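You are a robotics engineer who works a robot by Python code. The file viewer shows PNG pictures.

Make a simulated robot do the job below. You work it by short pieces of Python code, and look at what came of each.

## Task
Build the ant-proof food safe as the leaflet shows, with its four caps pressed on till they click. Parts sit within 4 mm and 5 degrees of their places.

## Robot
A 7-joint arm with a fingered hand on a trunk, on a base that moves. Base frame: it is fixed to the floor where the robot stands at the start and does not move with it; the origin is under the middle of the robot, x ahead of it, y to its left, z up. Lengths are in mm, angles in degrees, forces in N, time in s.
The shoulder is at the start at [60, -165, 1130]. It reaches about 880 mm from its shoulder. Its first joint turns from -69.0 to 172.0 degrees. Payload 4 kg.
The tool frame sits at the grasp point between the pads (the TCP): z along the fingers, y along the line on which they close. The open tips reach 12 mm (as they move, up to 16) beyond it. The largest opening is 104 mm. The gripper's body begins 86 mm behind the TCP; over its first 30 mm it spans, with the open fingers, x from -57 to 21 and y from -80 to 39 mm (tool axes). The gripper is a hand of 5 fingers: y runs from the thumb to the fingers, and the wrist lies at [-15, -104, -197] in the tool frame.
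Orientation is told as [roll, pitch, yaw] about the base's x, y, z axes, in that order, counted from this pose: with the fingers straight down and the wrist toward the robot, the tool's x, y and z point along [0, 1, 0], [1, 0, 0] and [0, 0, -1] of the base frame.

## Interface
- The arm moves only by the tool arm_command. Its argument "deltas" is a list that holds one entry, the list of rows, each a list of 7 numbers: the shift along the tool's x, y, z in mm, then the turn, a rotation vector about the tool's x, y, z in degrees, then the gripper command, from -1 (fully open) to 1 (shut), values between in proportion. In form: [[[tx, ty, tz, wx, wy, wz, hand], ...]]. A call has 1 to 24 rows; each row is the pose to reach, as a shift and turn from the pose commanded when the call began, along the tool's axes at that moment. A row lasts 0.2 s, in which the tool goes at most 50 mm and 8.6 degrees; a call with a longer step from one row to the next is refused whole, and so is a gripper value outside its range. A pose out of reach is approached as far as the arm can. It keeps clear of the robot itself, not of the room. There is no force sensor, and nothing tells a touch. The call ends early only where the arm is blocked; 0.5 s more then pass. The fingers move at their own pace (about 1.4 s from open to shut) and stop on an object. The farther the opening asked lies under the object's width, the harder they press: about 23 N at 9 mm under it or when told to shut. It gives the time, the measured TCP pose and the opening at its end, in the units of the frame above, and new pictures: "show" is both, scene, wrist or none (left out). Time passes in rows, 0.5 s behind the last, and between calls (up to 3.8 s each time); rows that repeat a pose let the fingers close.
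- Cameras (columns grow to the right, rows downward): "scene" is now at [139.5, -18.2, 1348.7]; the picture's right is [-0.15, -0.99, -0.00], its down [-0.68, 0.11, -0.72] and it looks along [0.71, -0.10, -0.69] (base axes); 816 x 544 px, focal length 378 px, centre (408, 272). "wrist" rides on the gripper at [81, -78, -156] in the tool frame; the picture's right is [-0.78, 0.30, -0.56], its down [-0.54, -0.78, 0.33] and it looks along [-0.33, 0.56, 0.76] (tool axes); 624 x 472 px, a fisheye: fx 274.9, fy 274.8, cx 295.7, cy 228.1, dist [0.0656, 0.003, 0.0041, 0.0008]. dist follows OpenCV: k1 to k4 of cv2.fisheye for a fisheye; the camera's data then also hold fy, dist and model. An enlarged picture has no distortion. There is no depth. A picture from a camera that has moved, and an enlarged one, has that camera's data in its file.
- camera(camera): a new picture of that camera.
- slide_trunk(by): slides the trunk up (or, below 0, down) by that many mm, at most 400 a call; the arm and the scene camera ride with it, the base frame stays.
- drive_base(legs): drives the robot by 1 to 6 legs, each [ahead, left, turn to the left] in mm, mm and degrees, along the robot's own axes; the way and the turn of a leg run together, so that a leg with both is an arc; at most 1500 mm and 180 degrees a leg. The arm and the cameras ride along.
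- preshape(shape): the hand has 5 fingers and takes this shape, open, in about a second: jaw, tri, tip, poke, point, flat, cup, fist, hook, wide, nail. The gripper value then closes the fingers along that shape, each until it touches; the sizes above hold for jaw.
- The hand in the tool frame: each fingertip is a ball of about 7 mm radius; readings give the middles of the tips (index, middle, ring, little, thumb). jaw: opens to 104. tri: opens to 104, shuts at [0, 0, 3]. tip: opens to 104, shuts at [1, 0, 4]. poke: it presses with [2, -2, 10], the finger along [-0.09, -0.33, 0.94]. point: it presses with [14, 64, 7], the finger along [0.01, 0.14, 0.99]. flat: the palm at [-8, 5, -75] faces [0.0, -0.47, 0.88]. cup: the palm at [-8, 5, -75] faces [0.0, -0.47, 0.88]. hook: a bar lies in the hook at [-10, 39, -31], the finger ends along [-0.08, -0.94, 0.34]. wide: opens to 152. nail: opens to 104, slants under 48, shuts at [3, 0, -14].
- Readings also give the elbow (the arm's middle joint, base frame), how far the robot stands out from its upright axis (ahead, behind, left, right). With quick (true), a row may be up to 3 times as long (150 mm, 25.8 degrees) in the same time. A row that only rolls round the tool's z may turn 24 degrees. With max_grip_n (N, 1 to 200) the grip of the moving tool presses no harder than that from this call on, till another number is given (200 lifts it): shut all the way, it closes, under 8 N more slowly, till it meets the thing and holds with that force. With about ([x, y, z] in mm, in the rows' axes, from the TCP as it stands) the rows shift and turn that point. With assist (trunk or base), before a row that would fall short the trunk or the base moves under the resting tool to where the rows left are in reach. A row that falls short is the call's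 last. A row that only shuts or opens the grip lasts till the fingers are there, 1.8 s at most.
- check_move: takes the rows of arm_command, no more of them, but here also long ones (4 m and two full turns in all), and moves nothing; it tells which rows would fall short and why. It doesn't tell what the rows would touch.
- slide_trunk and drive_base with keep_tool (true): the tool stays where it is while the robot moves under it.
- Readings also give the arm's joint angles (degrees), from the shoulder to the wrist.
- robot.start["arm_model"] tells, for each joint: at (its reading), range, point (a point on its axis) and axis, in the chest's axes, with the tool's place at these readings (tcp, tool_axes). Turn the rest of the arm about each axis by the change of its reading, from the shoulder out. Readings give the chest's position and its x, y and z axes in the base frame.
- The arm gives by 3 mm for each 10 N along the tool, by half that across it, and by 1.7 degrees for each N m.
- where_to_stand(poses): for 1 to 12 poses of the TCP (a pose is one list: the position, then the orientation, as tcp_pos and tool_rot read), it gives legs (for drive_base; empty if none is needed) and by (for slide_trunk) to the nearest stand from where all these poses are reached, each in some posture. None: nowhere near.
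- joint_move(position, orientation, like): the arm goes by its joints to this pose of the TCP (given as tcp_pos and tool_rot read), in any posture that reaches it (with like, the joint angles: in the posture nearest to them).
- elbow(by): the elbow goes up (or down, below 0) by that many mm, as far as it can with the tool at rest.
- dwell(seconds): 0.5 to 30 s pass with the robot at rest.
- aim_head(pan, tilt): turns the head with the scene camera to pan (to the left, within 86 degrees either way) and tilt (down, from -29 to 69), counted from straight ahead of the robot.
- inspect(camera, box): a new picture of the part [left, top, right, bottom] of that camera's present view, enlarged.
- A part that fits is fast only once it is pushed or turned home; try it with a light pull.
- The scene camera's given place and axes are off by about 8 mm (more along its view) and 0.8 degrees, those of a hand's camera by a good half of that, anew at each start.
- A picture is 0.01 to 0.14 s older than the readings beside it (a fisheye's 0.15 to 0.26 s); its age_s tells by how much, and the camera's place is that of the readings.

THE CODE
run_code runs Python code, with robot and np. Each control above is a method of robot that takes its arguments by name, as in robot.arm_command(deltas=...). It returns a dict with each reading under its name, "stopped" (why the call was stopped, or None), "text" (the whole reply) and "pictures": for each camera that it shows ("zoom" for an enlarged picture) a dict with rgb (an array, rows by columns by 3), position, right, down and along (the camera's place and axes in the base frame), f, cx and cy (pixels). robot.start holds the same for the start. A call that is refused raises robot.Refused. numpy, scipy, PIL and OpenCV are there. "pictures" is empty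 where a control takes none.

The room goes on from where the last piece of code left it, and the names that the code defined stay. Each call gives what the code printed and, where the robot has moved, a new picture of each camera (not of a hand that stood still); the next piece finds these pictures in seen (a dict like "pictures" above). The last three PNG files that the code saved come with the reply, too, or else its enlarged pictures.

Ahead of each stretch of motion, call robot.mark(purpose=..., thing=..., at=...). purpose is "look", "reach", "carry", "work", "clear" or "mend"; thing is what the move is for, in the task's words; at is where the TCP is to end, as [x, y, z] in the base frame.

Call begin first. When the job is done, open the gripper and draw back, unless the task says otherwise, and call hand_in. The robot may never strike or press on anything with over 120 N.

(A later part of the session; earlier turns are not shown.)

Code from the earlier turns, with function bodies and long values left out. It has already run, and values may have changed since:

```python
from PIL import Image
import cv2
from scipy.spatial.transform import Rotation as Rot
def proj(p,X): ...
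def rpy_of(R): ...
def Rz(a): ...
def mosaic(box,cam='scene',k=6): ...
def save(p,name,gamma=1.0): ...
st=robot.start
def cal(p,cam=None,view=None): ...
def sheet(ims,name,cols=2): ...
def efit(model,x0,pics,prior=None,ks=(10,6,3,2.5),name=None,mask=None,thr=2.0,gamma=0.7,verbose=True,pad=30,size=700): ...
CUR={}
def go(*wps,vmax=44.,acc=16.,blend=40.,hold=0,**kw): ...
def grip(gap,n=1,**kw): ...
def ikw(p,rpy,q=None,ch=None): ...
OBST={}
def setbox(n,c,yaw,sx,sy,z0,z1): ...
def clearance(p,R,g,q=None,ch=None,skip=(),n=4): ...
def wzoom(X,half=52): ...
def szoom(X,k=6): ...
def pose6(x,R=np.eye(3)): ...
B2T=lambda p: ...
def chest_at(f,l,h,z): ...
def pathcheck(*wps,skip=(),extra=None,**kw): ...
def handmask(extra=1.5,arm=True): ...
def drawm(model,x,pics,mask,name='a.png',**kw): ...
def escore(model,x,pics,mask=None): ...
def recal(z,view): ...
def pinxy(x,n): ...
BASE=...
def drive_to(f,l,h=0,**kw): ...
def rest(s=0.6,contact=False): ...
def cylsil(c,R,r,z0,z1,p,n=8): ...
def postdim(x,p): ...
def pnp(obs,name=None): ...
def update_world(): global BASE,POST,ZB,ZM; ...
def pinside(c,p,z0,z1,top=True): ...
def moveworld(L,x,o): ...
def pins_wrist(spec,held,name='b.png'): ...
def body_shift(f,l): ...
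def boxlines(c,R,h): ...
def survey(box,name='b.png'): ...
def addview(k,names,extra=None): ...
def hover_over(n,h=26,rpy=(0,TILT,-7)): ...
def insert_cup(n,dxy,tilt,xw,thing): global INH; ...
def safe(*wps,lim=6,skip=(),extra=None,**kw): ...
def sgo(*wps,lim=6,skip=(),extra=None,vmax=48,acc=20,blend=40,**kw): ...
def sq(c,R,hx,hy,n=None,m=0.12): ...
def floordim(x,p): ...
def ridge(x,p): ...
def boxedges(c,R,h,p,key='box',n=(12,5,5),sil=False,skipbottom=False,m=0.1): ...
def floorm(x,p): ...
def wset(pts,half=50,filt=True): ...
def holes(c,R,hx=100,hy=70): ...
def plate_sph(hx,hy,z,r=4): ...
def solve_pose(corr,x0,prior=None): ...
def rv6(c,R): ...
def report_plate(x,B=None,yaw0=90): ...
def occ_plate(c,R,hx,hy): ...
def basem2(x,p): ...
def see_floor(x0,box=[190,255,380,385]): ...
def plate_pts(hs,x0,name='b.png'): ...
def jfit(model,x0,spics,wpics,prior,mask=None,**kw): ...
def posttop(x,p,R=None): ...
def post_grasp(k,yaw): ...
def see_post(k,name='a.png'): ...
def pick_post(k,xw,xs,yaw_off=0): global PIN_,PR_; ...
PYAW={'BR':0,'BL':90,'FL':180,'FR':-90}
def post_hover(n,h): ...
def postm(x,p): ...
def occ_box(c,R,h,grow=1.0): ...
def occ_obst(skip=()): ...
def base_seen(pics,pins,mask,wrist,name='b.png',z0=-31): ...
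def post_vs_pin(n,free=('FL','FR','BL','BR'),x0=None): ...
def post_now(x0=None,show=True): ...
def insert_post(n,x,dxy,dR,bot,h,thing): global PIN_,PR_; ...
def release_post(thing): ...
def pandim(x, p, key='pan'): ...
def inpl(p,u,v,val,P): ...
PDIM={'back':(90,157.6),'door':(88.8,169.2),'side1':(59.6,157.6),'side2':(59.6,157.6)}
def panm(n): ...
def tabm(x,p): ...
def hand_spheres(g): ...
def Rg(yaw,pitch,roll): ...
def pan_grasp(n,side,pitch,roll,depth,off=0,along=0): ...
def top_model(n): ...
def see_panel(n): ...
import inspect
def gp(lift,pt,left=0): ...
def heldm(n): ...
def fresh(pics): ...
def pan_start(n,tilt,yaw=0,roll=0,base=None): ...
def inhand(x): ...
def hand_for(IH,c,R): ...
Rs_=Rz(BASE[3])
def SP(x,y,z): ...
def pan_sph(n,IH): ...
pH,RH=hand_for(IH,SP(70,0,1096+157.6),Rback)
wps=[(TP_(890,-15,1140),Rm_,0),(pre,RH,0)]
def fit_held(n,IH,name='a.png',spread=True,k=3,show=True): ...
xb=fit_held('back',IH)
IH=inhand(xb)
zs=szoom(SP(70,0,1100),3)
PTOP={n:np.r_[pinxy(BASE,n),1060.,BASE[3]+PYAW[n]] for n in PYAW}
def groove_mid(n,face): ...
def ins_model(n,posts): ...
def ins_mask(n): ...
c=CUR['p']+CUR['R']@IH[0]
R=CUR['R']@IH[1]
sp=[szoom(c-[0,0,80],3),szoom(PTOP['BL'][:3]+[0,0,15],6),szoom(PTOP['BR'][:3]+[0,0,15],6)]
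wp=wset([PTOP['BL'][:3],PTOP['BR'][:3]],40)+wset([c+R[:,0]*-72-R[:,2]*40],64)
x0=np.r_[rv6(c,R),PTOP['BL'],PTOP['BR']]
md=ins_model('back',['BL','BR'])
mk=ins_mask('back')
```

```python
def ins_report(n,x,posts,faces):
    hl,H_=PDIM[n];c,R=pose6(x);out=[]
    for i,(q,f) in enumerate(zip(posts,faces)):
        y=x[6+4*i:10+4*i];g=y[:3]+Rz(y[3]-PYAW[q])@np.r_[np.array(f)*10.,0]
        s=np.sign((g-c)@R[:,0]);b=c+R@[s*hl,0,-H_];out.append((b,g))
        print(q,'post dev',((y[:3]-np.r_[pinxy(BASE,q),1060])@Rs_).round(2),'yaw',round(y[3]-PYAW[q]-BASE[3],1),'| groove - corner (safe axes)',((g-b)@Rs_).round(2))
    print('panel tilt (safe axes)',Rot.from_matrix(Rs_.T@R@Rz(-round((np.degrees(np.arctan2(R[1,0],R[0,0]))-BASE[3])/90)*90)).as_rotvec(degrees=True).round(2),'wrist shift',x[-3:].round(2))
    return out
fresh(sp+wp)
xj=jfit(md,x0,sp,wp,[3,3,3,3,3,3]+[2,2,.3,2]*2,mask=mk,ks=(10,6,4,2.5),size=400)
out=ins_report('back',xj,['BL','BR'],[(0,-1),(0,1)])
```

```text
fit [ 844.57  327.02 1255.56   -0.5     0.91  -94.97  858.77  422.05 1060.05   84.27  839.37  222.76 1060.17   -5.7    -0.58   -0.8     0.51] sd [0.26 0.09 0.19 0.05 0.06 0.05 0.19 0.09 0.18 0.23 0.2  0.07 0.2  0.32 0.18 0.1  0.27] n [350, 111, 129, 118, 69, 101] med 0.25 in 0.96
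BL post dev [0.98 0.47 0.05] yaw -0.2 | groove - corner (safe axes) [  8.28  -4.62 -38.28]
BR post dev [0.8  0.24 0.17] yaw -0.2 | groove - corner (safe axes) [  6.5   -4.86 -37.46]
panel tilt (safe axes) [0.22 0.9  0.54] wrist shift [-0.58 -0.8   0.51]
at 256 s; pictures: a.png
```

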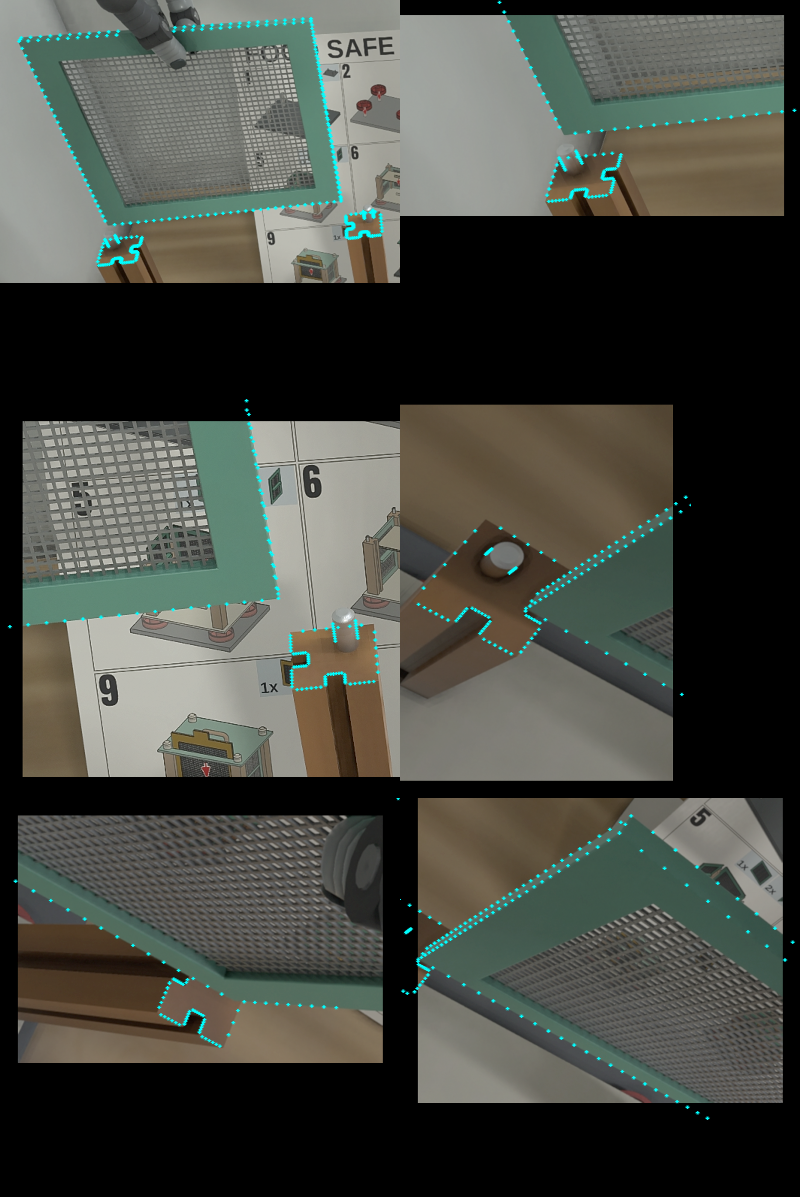

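```python
def ins_target(n,x,out,dz):
    """hand pose that makes the panel plumb with its bottom corners dz over the groove mouths"""
    hl,H_=PDIM[n];c,R=pose6(x);(b1,g1),(b2,g2)=out
    d=g1-g2;d=d*np.sign(d@R[:,0]);Rt=Rz(np.degrees(np.arctan2(d[1],d[0])));ct=(g1+g2)/2+[0,0,dz+H_]
    return hand_for(inhand(x),ct,Rt)
def ins_measure(n,posts,faces,IH,show=True,ks=(10,6,4,2.5)):
    hl,H_=PDIM[n];c=CUR['p']+CUR['R']@IH[0];R=CUR['R']@IH[1]
    sp=[szoom(c-[0,0,80],3)]+[szoom(PTOP[q][:3]+[0,0,5],6) for q in posts]
    W=CUR['W']['position'];s=np.sign((W-c)@R[:,0])
    wp=wset([PTOP[q][:3] for q in posts],40)+wset([c+R[:,0]*s*hl*0.8-R[:,2]*40],64)
    x0=np.r_[rv6(c,R),PTOP[posts[0]],PTOP[posts[1]]];md=ins_model(n,posts);mk=ins_mask(n)
    x=jfit(md,x0,sp,wp,[3,3,3,3,3,3]+[2,2,.3,2]*2,mask=mk,ks=ks,name=None)
    if show:
        mod=lambda x,p:[l+x[-3:] for l in md(x,p)] if p.get('isw') else md(x,p)
        ims=[]
        for p in sp[1:]+wp[:2]:
            X=np.concatenate(mod(x,p));ok=mk(x,p,X,0);q=min(posts,key=lambda q:np.linalg.norm(proj(p,PTOP[q][:3])-[p['cx'],p['cy']]) if 0 else np.linalg.norm(proj(p,PTOP[q][:3])-np.array(p['rgb'].shape[1::-1])/2))
            u,v=proj(p,PTOP[q][:3]);im=(255*(p['rgb']/255.)**0.7).astype(np.uint8);k=2.;h=125
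            M=np.array([[k,0,k*(h-u)],[0,k,k*(h-v)]]);im=cv2.warpAffine(im,M,(int(2*h*k),)*2,flags=cv2.INTER_CUBIC)
            for a in proj(p,X[ok]):
                a=M@np.r_[a,1];cv2.circle(im,(int(round(a[0])),int(round(a[1]))),1,(0,255,255),-1)
            ims.append(im)
        while len(ims)<4:ims.append(np.zeros_like(ims[0]))
        Image.fromarray(np.vstack([np.hstack(ims[:2]),np.hstack(ims[2:4])])).save('a.png')
    J=inhand(x);print('in hand',J[0].round(1),'change',(J[0]-IH[0]).round(1),Rot.from_matrix(IH[1].T@J[1]).as_rotvec(degrees=True).round(2))
    return x,ins_report(n,x,posts,faces)
IH=inhand(xj)
for i,q in enumerate(['BL','BR']):PTOP[q]=xj[6+4*i:10+4*i].copy();PTOP[q][2]=1060
p,R=ins_target('back',xj,out,4);print(p,rpy_of(R))
robot.mark(purpose='carry',thing='back panel',at=(p-[0,0,163]).round(0).tolist())
go((p+[0,0,14],R,0),(p,R,0),vmax=12,acc=6,blend=8,hold=4)
xj,out=ins_measure('back',['BL','BR'],[(0,-1),(0,1)],IH)
```

```text
[ 847.404  322.335 1211.348] [-12.349   0.151  -7.579]
rows 9 t 258.7 at [ 847.6  322.3 1211. ] [-12.4   0.2  -7.5] dev [ 0.6 -0.2 -0.8] [-0.02  0.01  0.15] gap 0.0 q [108   2 -88  76  68 -96  68]
fit [ 851.45  323.5  1219.93   -0.8     0.21  -94.83  858.43  421.87 1060.32   84.23  839.28  222.78 1060.17   -5.6    -0.76   -1.01    0.7 ] sd [0.36 0.15 0.21 0.1  0.11 0.08 0.23 0.12 0.22 0.25 0.23 0.08 0.22 0.32 0.21 0.14 0.28] n [321, 97, 100, 75, 66, 48] med 0.33 in 0.85
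in hand [-0.2  3.6 -9.1] change [1.7 2.  1.1] [-0.62 -0.39  0.64]
BL post dev [0.65 0.26 0.32] yaw -0.3 | groove - corner (safe axes) [ 0.22 -0.29 -1.4 ]
BR post dev [0.71 0.25 0.17] yaw -0.1 | groove - corner (safe axes) [-1.8  -0.32 -2.8 ]
panel tilt (safe axes) [-0.4   0.62  0.68] wrist shift [-0.76 -1.01  0.7 ]
at 259 s; pictures: scene, wrist, a.png
```

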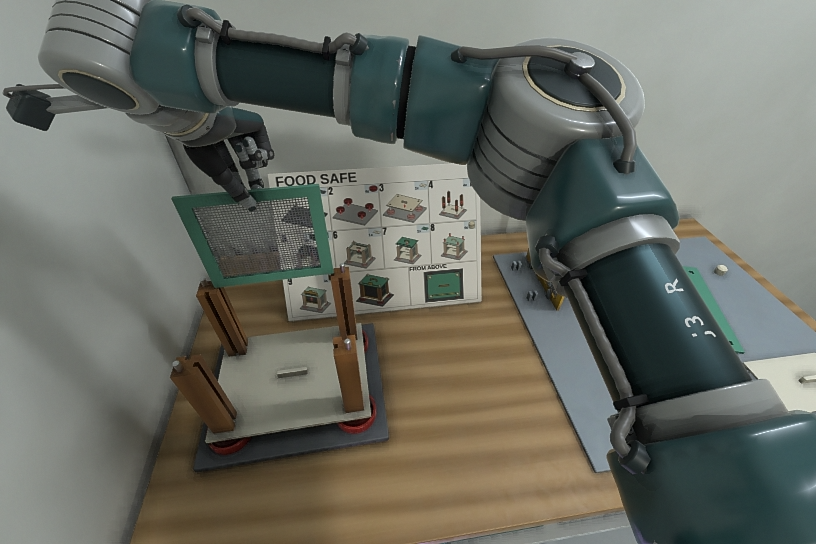

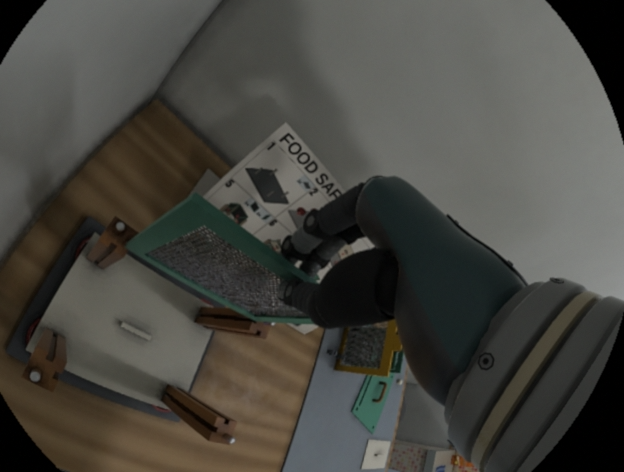

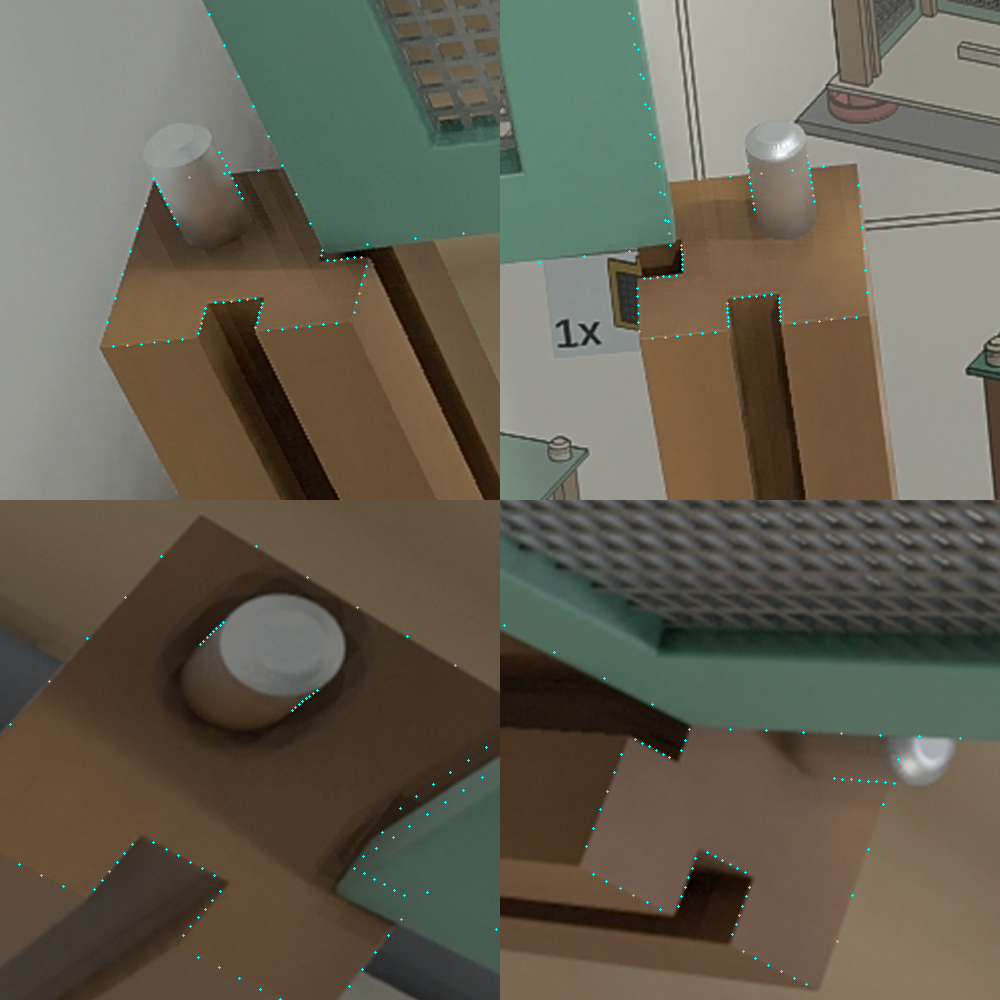

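```python
def ins_pics(n,posts,c,R):
    hl,H_=PDIM[n]
    sp=[szoom(c-[0,0,80],3)]+[szoom(PTOP[q][:3]+[0,0,5],6) for q in posts]
    W=CUR['W']['position'];s=np.sign((W-c)@R[:,0])
    wp=wset([PTOP[q][:3] for q in posts],40)+wset([c+R[:,0]*s*hl*0.8-R[:,2]*40],64)
    for p in wp:p['isw']=True
    return sp,wp
def ins_show(n,posts,x,pics,name='a.png',k=2.,h=125):
    md=ins_model(n,posts);mk=ins_mask(n);mod=lambda x,p:[l+x[-3:] for l in md(x,p)] if p.get('isw') else md(x,p);ims=[]
    for p in pics:
        X=np.concatenate(mod(x,p));ok=mk(x,p,X,0);q=min(posts,key=lambda q:np.linalg.norm(proj(p,PTOP[q][:3])-np.array(p['rgb'].shape[1::-1])/2))
        u,v=proj(p,PTOP[q][:3]);im=(255*(p['rgb']/255.)**0.7).astype(np.uint8)
        M=np.array([[k,0,k*(h-u)],[0,k,k*(h-v)]]);im=cv2.warpAffine(im,M,(int(2*h*k),)*2,flags=cv2.INTER_CUBIC)
        for a in proj(p,X[ok]):
            a=M@np.r_[a,1];cv2.circle(im,(int(round(a[0])),int(round(a[1]))),1,(0,255,255),-1)
        ims.append(im)
    while len(ims)<4:ims.append(np.zeros_like(ims[0]))
    Image.fromarray(np.vstack([np.hstack(ims[:2]),np.hstack(ims[2:4])])).save(name)
WSH=np.array([-0.6,-0.8,0.5])
def ins_measure(n,posts,faces,IH,show=True,starts=((0,0,0),(1,0,0),(-1,0,0),(2,0,0),(-2,0,0),(0,1.5,0),(0,-1.5,0)),pics=None):
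    hl,H_=PDIM[n];c=CUR['p']+CUR['R']@IH[0];R=CUR['R']@IH[1]
    sp,wp=pics or ins_pics(n,posts,c,R);P=sp+wp;CUR['ins']=(sp,wp)
    md=ins_model(n,posts);mk=ins_mask(n);mod=lambda x,p:[l+x[-3:] for l in md(x,p)] if p.get('isw') else md(x,p)
    pr=[2,2,1.5,3,3,3]+[1.5,1.5,.3,2]*2+[1.2]*3;res=[]
    for s in starts:
        x0=np.r_[pan_start(n,*s,base=(c,R)),PTOP[posts[0]],PTOP[posts[1]],WSH];fresh(P)
        x=efit(mod,x0,P,prior=pr,mask=mk,ks=(12,7,4,2.5),verbose=False);res.append((escore(mod,x,P,mk),x))
    res.sort(key=lambda r:-r[0]);print([round(float(r[0]),2) for r in res]);fresh(P)
    x=efit(mod,res[0][1],P,prior=pr,mask=mk,ks=(4,2.5))
    if show:ins_show(n,posts,x,sp[1:]+wp[:2])
    J=inhand(x);print('in hand',J[0].round(1),'change',(J[0]-IH[0]).round(1),Rot.from_matrix(IH[1].T@J[1]).as_rotvec(degrees=True).round(2))
    return x,ins_report(n,x,posts,faces)
xj,out=ins_measure('back',['BL','BR'],[(0,-1),(0,1)],IH)
```

```text
[2.58, 2.58, 2.53, 2.51, 2.36, 2.28, 2.21]
fit [ 849.6   322.12 1220.77   -0.27    0.2   -94.23  858.16  421.76 1060.58   84.23  839.02  222.78 1060.42   -5.66   -0.54   -0.88    0.64] sd [0.3  0.1  0.19 0.06 0.09 0.07 0.19 0.09 0.18 0.25 0.2  0.08 0.2  0.32 0.19 0.11 0.28] n [319, 99, 126, 95, 65, 73] med 0.26 in 0.96
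in hand [-2.   1.9 -9.6] change [-0.   0.3  0.6] [-0.29 -0.05  1.24]
BL post dev [0.39 0.12 0.58] yaw -0.3 | groove - corner (safe axes) [ 1.72  0.19 -2.5 ]
BR post dev [0.45 0.22 0.42] yaw -0.1 | groove - corner (safe axes) [-2.17  0.25 -2.84]
panel tilt (safe axes) [-0.06  0.29  1.28] wrist shift [-0.54 -0.88  0.64]
at 259 s; pictures: a.png
```

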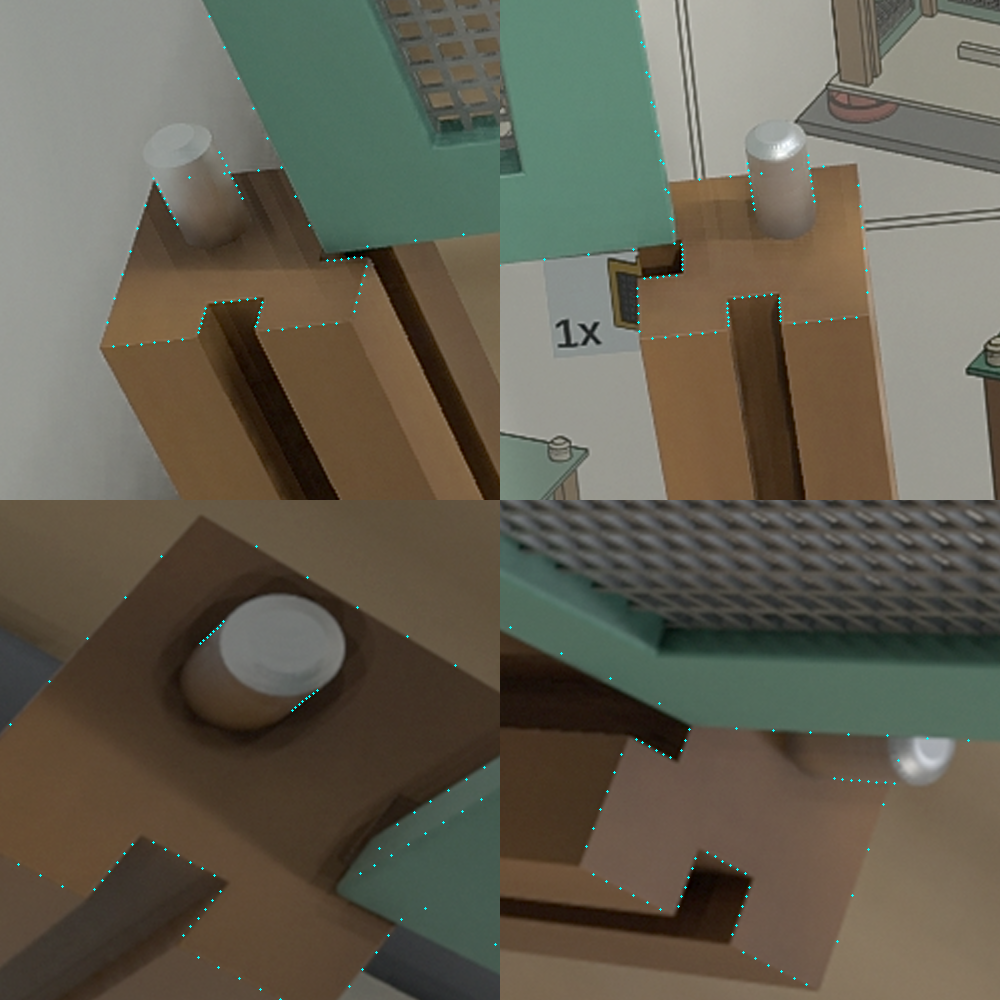

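```python
print(st['fingertips'])
IH=inhand(xj)
p,R=ins_target('back',xj,out,1.8);print(p-CUR['p'],rpy_of(R))
go((p,R,0),vmax=6,acc=6,hold=2)
print(st['fingertips'])
xj,out=ins_measure('back',['BL','BR'],[(0,-1),(0,1)],IH)
```

```text
[[9.6, 7.5, 4.2], [-9.0, 7.5, 4.0], [-25.5, -3.9, -64.7], [-37.4, -5.3, -70.0], [-0.5, -7.4, 3.0]]
[-0.963  0.194 -0.881] [-12.286  -0.136  -8.747]
rows 3 t 259.3 at [ 846.6  322.4 1209.8] [-12.3  -0.2  -8.8] dev [-0.2 -0.2 -1.1] [-0.12 -0.08 -0.09] gap 0.0 q [108   1 -88  76  68 -97  70]
[[9.6, 7.5, 4.2], [-9.0, 7.5, 4.0], [-25.5, -3.9, -64.7], [-37.4, -5.3, -70.0], [-0.5, -7.4, 3.0]]
[2.67, 2.67, 2.67, 2.66, 2.51, 2.48, 2.27]
fit [ 848.26  321.64 1220.19    0.03   -0.15  -95.45  858.49  421.7  1060.45   84.22  838.94  222.71 1060.55   -5.56   -0.9     0.37    0.35] sd [0.29 0.1  0.19 0.06 0.08 0.05 0.19 0.09 0.18 0.25 0.2  0.08 0.2  0.32 0.19 0.11 0.27] n [315, 99, 123, 118, 73, 107] med 0.41 in 0.95
in hand [ -2.7   1.8 -10. ] change [-0.7 -0.2 -0.5] [ 0.08 -0.02  0.05]
BL post dev [0.73 0.09 0.45] yaw -0.3 | groove - corner (safe axes) [ 0.3   0.76 -2.04]
BR post dev [0.38 0.14 0.55] yaw -0.1 | groove - corner (safe axes) [-0.18  0.81 -2.15]
panel tilt (safe axes) [-0.07 -0.11  0.06] wrist shift [-0.9   0.37  0.35]
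at 259 s; pictures: scene, wrist, a.png
```

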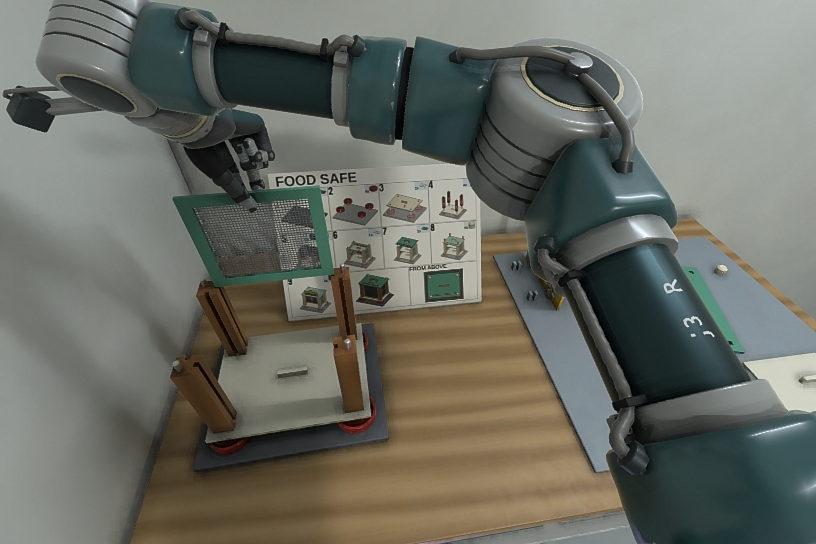

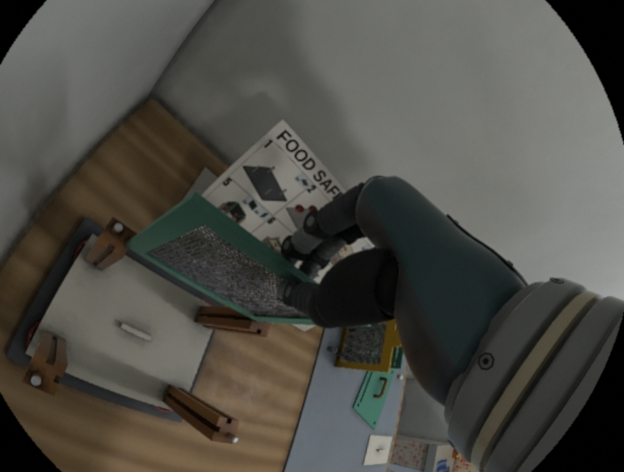

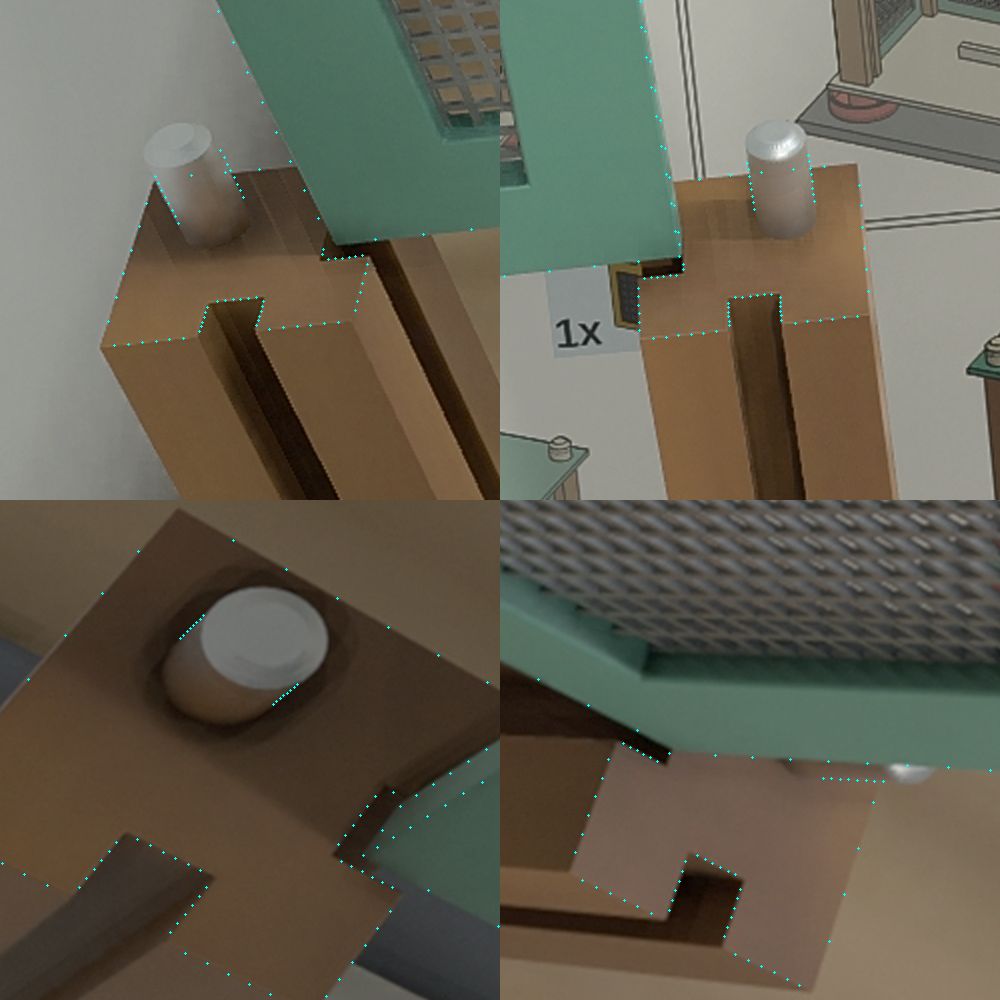

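```python
IH=inhand(xj)
d=Rs_@[0.05,0.7,0]
go((CUR['p']+d+[0,0,-0.3],None,0),(CUR['p']+d+[0,0,-11],None,0),vmax=3,acc=3,blend=0.3,hold=2,contact=True)
xj,out=ins_measure('back',['BL','BR'],[(0,-1),(0,1)],IH)
```

```text
rows 7 t 260.8 at [ 846.7  323.1 1198.8] [-12.3  -0.2  -8.8] dev [-0.9 -0.5  0.5] [ 0.01 -0.13  0.04] gap 0.0 q [107   1 -89  78  67 -97  71]
[2.57, 2.57, 2.57, 2.43, 2.4, 2.3, 2.21]
fit [ 848.98  321.72 1208.8     0.35   -0.44  -95.81  860.02  421.93 1060.32   84.21  841.03  222.74 1059.66   -5.07   -1.84    0.95    0.41] sd [0.28 0.09 0.22 0.05 0.07 0.05 0.2  0.09 0.19 0.23 0.21 0.09 0.23 0.38 0.19 0.11 0.3 ] n [302, 98, 95, 115, 70, 108] med 0.41 in 0.92
in hand [-3.1  2.5 -9.5] change [-0.4  0.7  0.5] [ 0.38  0.03 -0.35]
BL post dev [2.24 0.47 0.32] yaw -0.3 | groove - corner (safe axes) [-0.51  0.9   9.16]
BR post dev [ 2.46  0.38 -0.34] yaw 0.4 | groove - corner (safe axes) [0.61 0.81 8.41]
panel tilt (safe axes) [-0.03 -0.5  -0.3 ] wrist shift [-1.84  0.95  0.41]
at 261 s; pictures: scene, wrist, a.png
```

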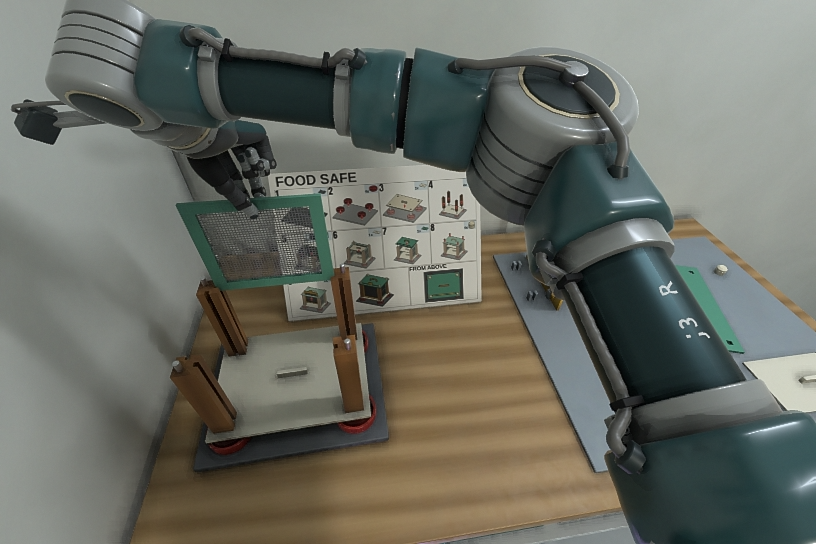

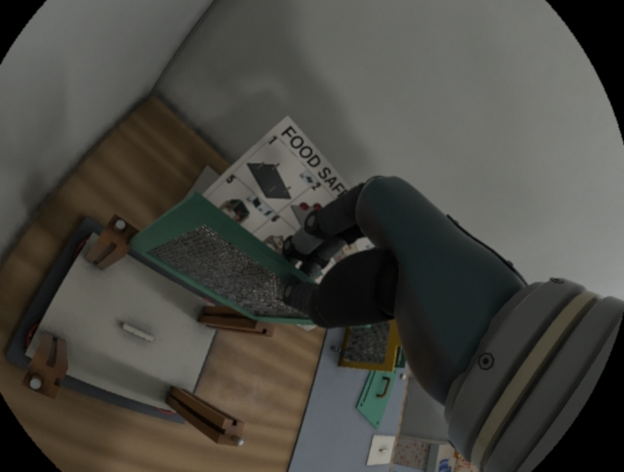

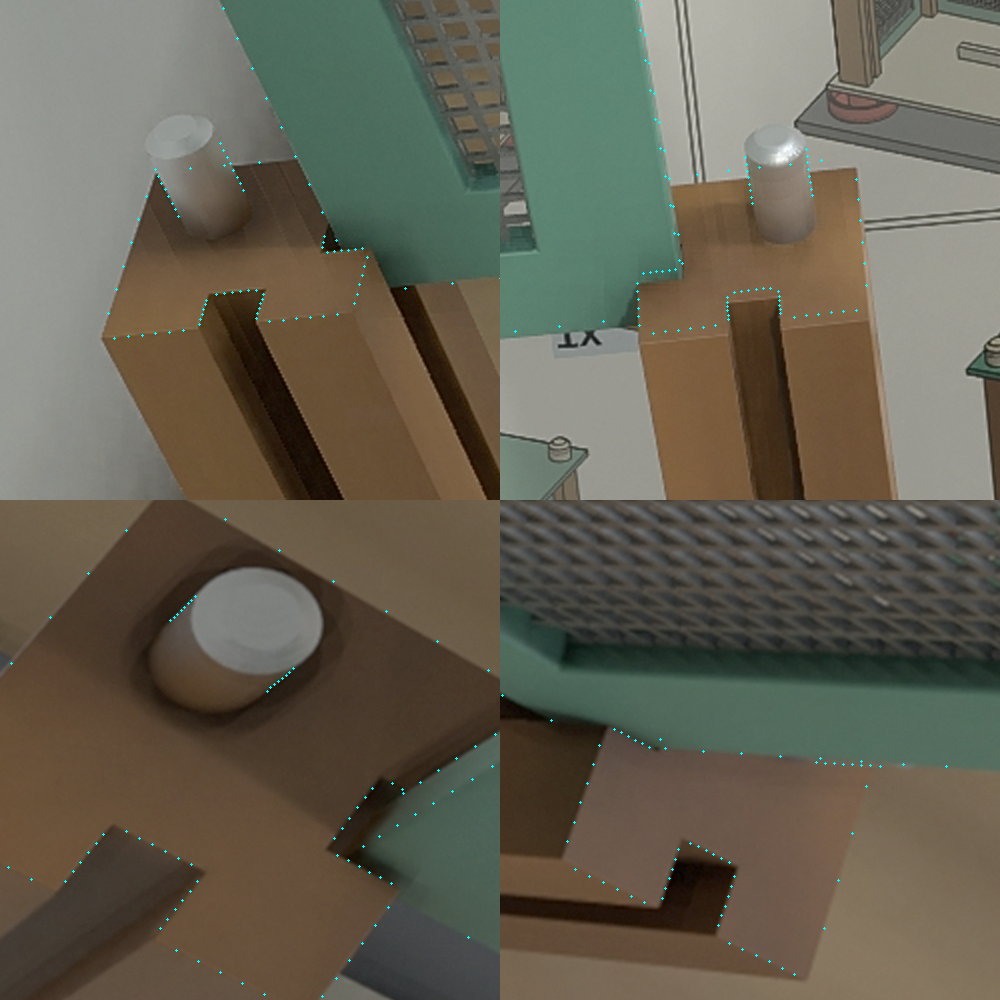

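```python
zb=xj[2]-157.6;dz=zb-899.8;print(dz)
p0=CUR['p'].copy();d=Rs_@[-0.5,0.2,0]
wps=[(p0+d-[0,0,dz-8],None,0,20),(p0+d-[0,0,dz],None,0,4)]
pathcheck(*wps,blend=2,acc=8)
go(*wps,blend=2,acc=8,hold=2,contact=True)
c=CUR['p']+CUR['R']@IH[0];R=CUR['R']@IH[1]
zs=szoom(SP(70,0,990),3);save(zs,'a.png')
```

```text
151.39621557062833
[(54.5, 'SpostBR', 'h[-40, 17, -38]', 11), (62.9, 'SpinBR', 'h[-40, 17, -38]', 11), (66.3, 'SpostBL', 'h[9, 31, -20]', 11), (74.1, 'SpinBL', 'h[11, 31, -72]', 11)]
12 rows: every row is in reach
fingertips at the last pose, as now bent (base frame): [[854.0, 329.0, 1042.0], [852.0, 311.0, 1045.0], [840.0, 313.0, 1116.0], [838.0, 303.0, 1123.0], [838.0, 322.0, 1044.0]]
rows 14 t 263.7 at [ 846.3  323.3 1047.4] [-12.3  -0.2  -8.8] dev [-0.3 -0.4  0.8] [-0.06 -0.06  0.02] gap 0.0 q [ 95   2 -99  82  57 -88  81]
at 264 s; pictures: scene, wrist, a.png
```

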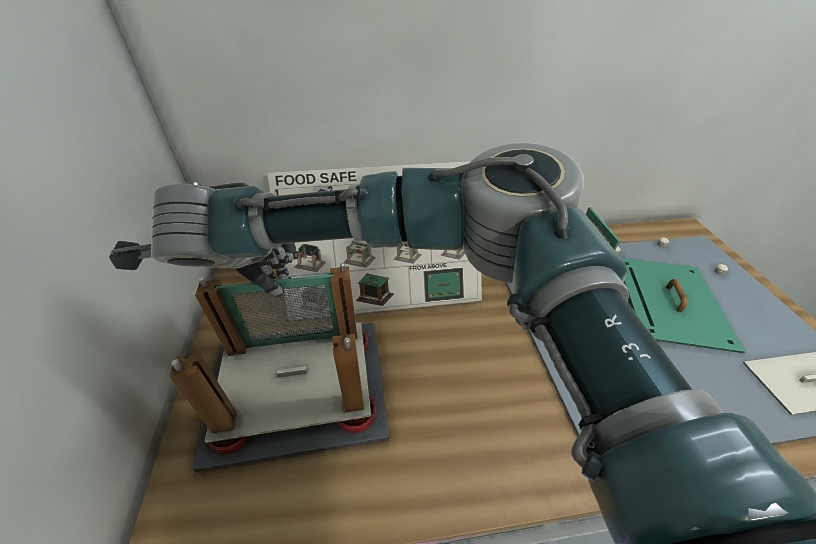

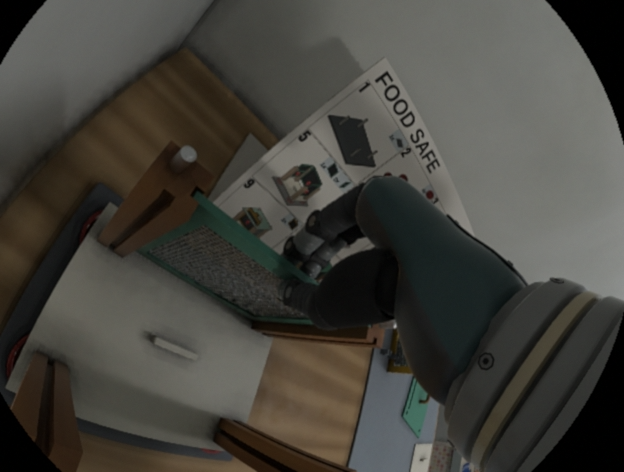

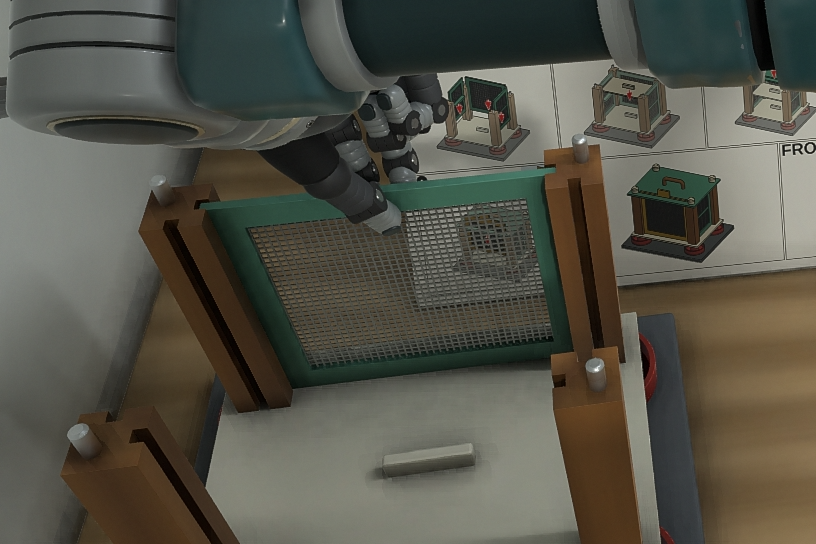

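```python
setbox('Sback',SP(70,0,0),BASE[3],5.1,180,900,1058)
for pt in(-7,-3,0,3):
  for dep in (14,):
    G,RG=pan_grasp('side2',1,pt,-12,dep,0)
    ch=chest_at(222,-100,0,1262);q=ikw(G,RG,ch=ch,q=[81,21,-76,49,96,-70,-69])
    print(pt,dep,clearance(G,RG,16,q=q[0],ch=ch,skip=('side2',),n=2),q[0].round(),round(q[1],1))
G,RG=pan_grasp('side2',1,-2,-12,14,0)
for l in(-60,-100,-140):
    ch=chest_at(222,l,0,1262)
    for dz in(0,85):
        q=ikw(G+[0,0,dz],RG,ch=ch,q=[81,21,-76,49,96,-70,-69]);print(l,dz,q[0].round(),round(q[1],1))
print(OBST['leaflet'],B2T(OBST['leaflet'][0]))
```

```text
-7 14 [(5.7, 'side1', 'h[-9, 31, -7]'), (47.9, 'tab', 'h[-9, 45, -34]')] [ 71.  23. -51.  37.  99. -79. -90.] 0.0
-3 14 [(4.5, 'side1', 'h[-9, 31, -7]'), (44.9, 'tab', 'h[-9, 45, -34]')] [ 72.  23. -55.  40.  98. -78. -87.] 0.0
0 14 [(3.9, 'side1', 'h[-9, 31, -7]'), (42.7, 'tab', 'h[-9, 45, -34]')] [ 73.  24. -58.  42.  97. -77. -84.] 0.0
3 14 [(2.3, 'side1', 'h[-9, 38, -20]'), (40.7, 'tab', 'h[-9, 45, -34]')] [ 74.  24. -60.  43.  96. -76. -82.] 0.0
-60 0 [ 73.  25. -55.  37.  99. -80. -91.] 0.0
-60 85 [ 82.  27. -60.  39. 103. -84. -85.] 0.0
-100 0 [ 73.  23. -56.  41.  98. -77. -86.] 0.0
-100 85 [ 81.  25. -60.  43. 102. -81. -80.] 0.0
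-140 0 [ 73.  21. -57.  43.  97. -75. -82.] 0.0
-140 85 [ 81.  22. -60.  45. 101. -79. -76.] 0.0
(array([990.202, 121.764, 979.309]), array([[-0.12 , -0.497, -0.859],
       [-0.993,  0.06 ,  0.104],
       [ 0.   , -0.866,  0.501]]), array([215., 160.,   4.])) [968.373 239.961]
at 264 s; pictures: none, as the robot has not moved
```

```python
G,RG=pan_grasp('side2',1,-4,-12,14,-1)
STAND=(222,-70);pre=G+[0,0,88]+body_shift(*STAND);print(B2T(pre),pre)
p0=CUR['p'].copy()
robot.mark(purpose='clear',thing='back panel',at=(p0+[0,0,60]).round(0).tolist())
grip(18,contact=True)
wps=[(p0+[0,0,40],None,18,20),(p0+[10,-25,75],Rz(20)@CUR['R'],16),(pre,RG,15)]
pathcheck(*wps,skip=('Sback',),blend=25)
```

```text
[926.64  148.074] [ 937.723   35.563 1094.333]
rows 1 t 265.4 at [ 846.3  323.3 1047.4] [-12.3  -0.2  -8.8] dev [-0.3 -0.7  0.7] [-0.08 -0.05 -0.02] gap 18.8 q [ 95   2 -99  82  57 -88  81]
[(29.3, 'SpinBR', 'h[0, -17, 3]', 7), (44.8, 'SpostBR', 'h[0, -17, 3]', 7), (68.1, 'SpostBL', 'h[9, 31, -20]', 0), (74.3, 'leaflet', 'h[-9, 16, 4]', 16)]
17 rows: every row is in reach
fingertips at the last pose, as now bent (base frame): [[932.0, 52.0, 1090.0], [948.0, 50.0, 1093.0], [949.0, 21.0, 1153.0], [959.0, 18.0, 1162.0], [936.0, 18.0, 1090.0]]
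at 265 s; pictures: scene, wrist
```

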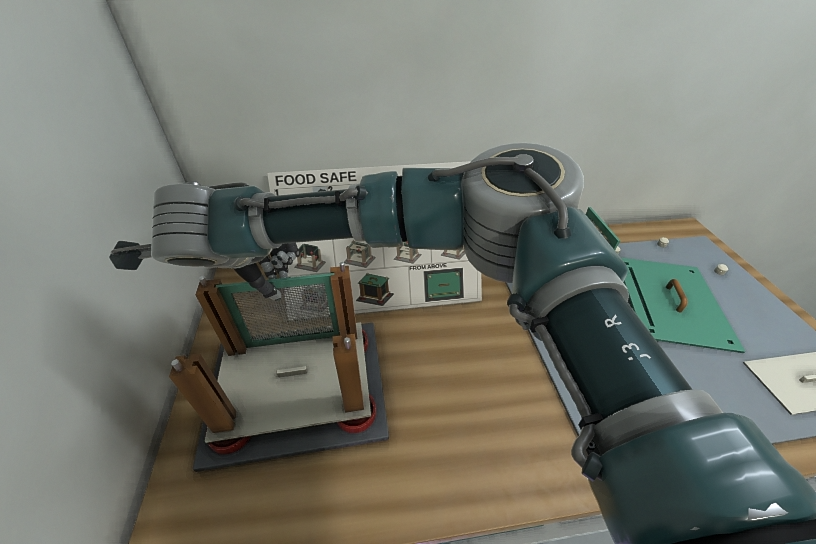

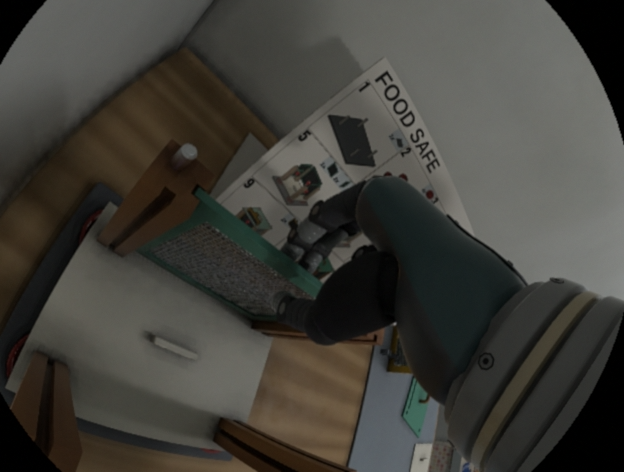

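```python
robot.mark(purpose='reach',thing='side panel',at=G.round(0).tolist())
go(*wps,blend=25,vmax=46,acc=18)
zs=szoom(SP(70,0,1000),3);save(zs,'b.png')
drive_to(*STAND)
print(B2T(CUR['p']),B2T(G))
```

```text
rows 16 t 269.1 at [ 937.1   35.1 1095.1] [-12.2  -5.8  83.9] dev [-0.6 -0.5  0.8] [ 0.39 -0.25 -0.06] gap 14.0 q [ 86  30 -72  43 116 -79 -84]
t 272.1 base [225.1 -70.4] 0.2 tcp [ 897.  -334.3 1094.6] [ 930.7 -224. ] [-12.11  -5.65  83.68] gap 14.0 None
[ 930.706 -224.046] [ 931.481 -221.415]
at 272 s; pictures: scene, wrist, b.png
```

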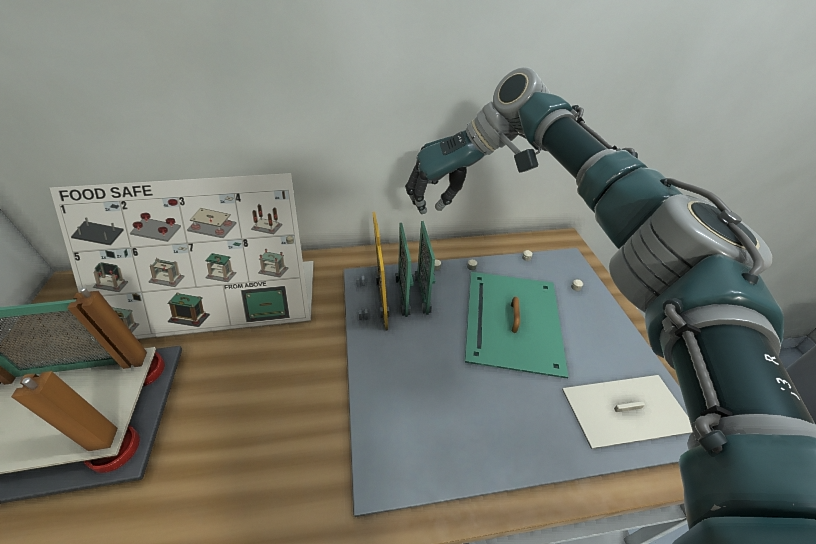

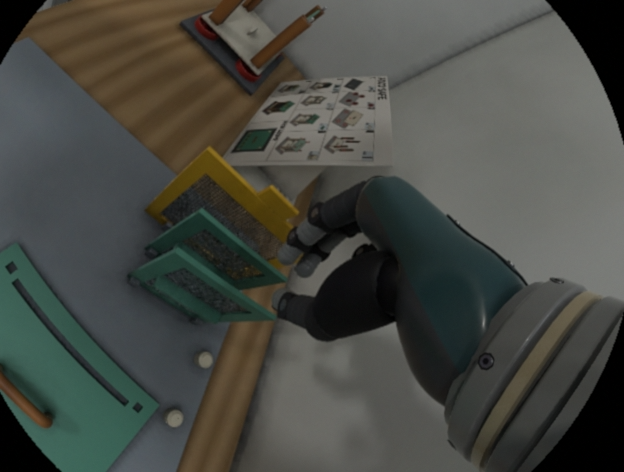

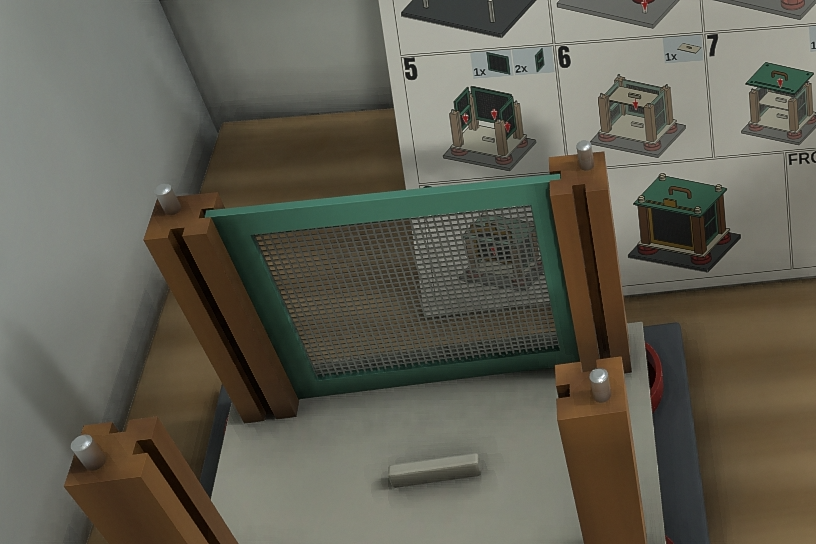

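```python
sgo((G+[0,0,34],RG,15),vmax=24,acc=12,hold=3,skip=('side2',),lim=0)
xw,xs=see_panel('side2')
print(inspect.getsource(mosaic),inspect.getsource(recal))
```

```text
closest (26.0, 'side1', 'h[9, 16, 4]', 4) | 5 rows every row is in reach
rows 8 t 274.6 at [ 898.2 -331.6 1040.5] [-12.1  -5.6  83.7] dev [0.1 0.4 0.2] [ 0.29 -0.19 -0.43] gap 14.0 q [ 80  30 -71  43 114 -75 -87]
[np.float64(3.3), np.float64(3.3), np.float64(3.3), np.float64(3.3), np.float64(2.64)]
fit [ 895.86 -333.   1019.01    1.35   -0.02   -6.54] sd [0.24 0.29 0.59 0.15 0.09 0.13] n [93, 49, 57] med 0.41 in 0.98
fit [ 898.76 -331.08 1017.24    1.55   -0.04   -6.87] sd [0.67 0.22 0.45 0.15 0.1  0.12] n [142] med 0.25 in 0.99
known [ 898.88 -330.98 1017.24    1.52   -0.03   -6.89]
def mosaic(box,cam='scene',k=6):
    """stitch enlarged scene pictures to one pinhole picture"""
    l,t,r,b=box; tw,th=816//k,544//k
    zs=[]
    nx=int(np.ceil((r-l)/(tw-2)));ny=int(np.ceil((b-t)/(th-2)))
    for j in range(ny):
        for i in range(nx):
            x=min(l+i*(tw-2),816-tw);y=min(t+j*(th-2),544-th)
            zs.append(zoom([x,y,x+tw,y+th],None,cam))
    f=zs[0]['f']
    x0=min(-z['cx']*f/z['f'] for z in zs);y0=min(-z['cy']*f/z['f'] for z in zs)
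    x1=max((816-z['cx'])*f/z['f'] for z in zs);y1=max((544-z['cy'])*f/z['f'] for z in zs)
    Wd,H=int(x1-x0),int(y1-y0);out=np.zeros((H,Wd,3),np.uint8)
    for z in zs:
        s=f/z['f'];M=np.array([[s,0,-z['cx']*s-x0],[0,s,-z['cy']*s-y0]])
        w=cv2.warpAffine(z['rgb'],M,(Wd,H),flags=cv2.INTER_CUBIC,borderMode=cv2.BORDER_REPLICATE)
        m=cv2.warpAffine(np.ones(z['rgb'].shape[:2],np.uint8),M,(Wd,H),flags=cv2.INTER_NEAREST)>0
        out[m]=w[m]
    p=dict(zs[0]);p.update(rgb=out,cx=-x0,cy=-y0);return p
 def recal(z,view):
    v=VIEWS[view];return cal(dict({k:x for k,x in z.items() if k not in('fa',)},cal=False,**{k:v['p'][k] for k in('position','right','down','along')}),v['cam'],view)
at 275 s; pictures: scene, wrist, a.png
```

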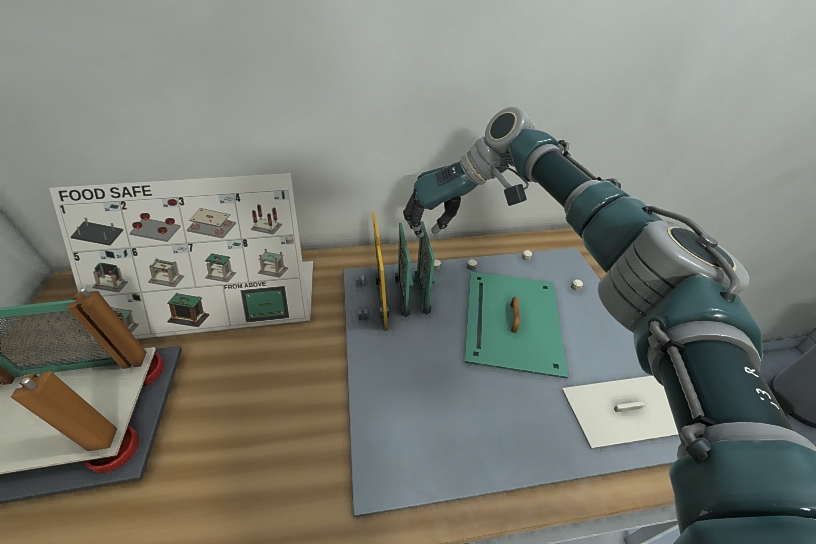

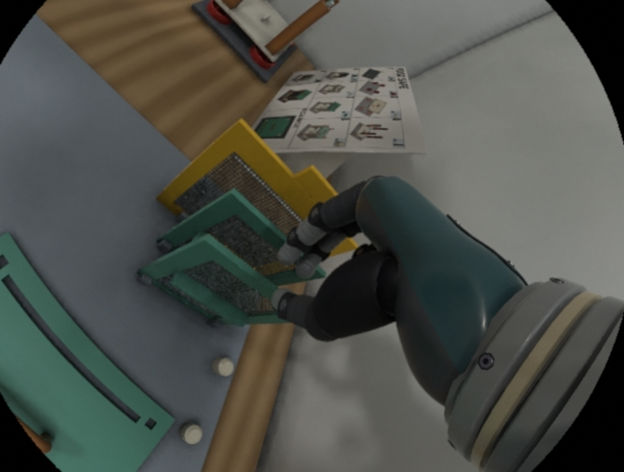

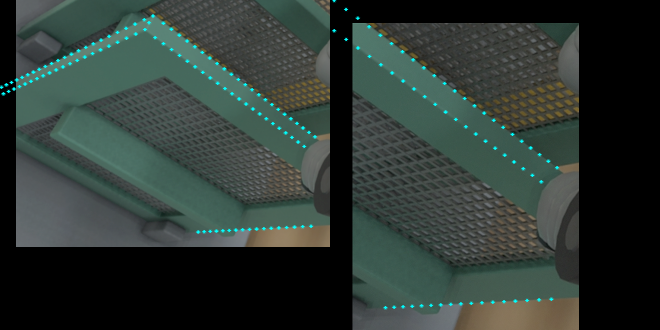

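```python
M10=cal(mosaic([420,235,700,460]),'scene')
G=G+[-1,-0.3,0]
go((G,RG,15),vmax=14,acc=8,hold=1)
grip(0,max_grip_n=15,contact=True)
z=wzoom(G,60);zs=szoom(G-[0,0,40],4)
sheet([z['rgb'],zs['rgb']],'a.png')
```

```text
rows 5 t 275.8 at [ 896.9 -332.3 1006.2] [-12.   -5.3  84. ] dev [-0.5 -0.5 -0.4] [-0.25  0.01  0.07] gap 14.0 q [ 77  29 -70  42 114 -74 -89]
rows 1 t 277.1 at [ 896.9 -332.3 1006.2] [-12.   -5.3  84. ] dev [-0.3  0.1 -0.1] [-0.11 -0.01  0.08] gap 1.9 q [ 77  29 -70  42 114 -74 -89]
at 277 s; pictures: scene, wrist, a.png
```

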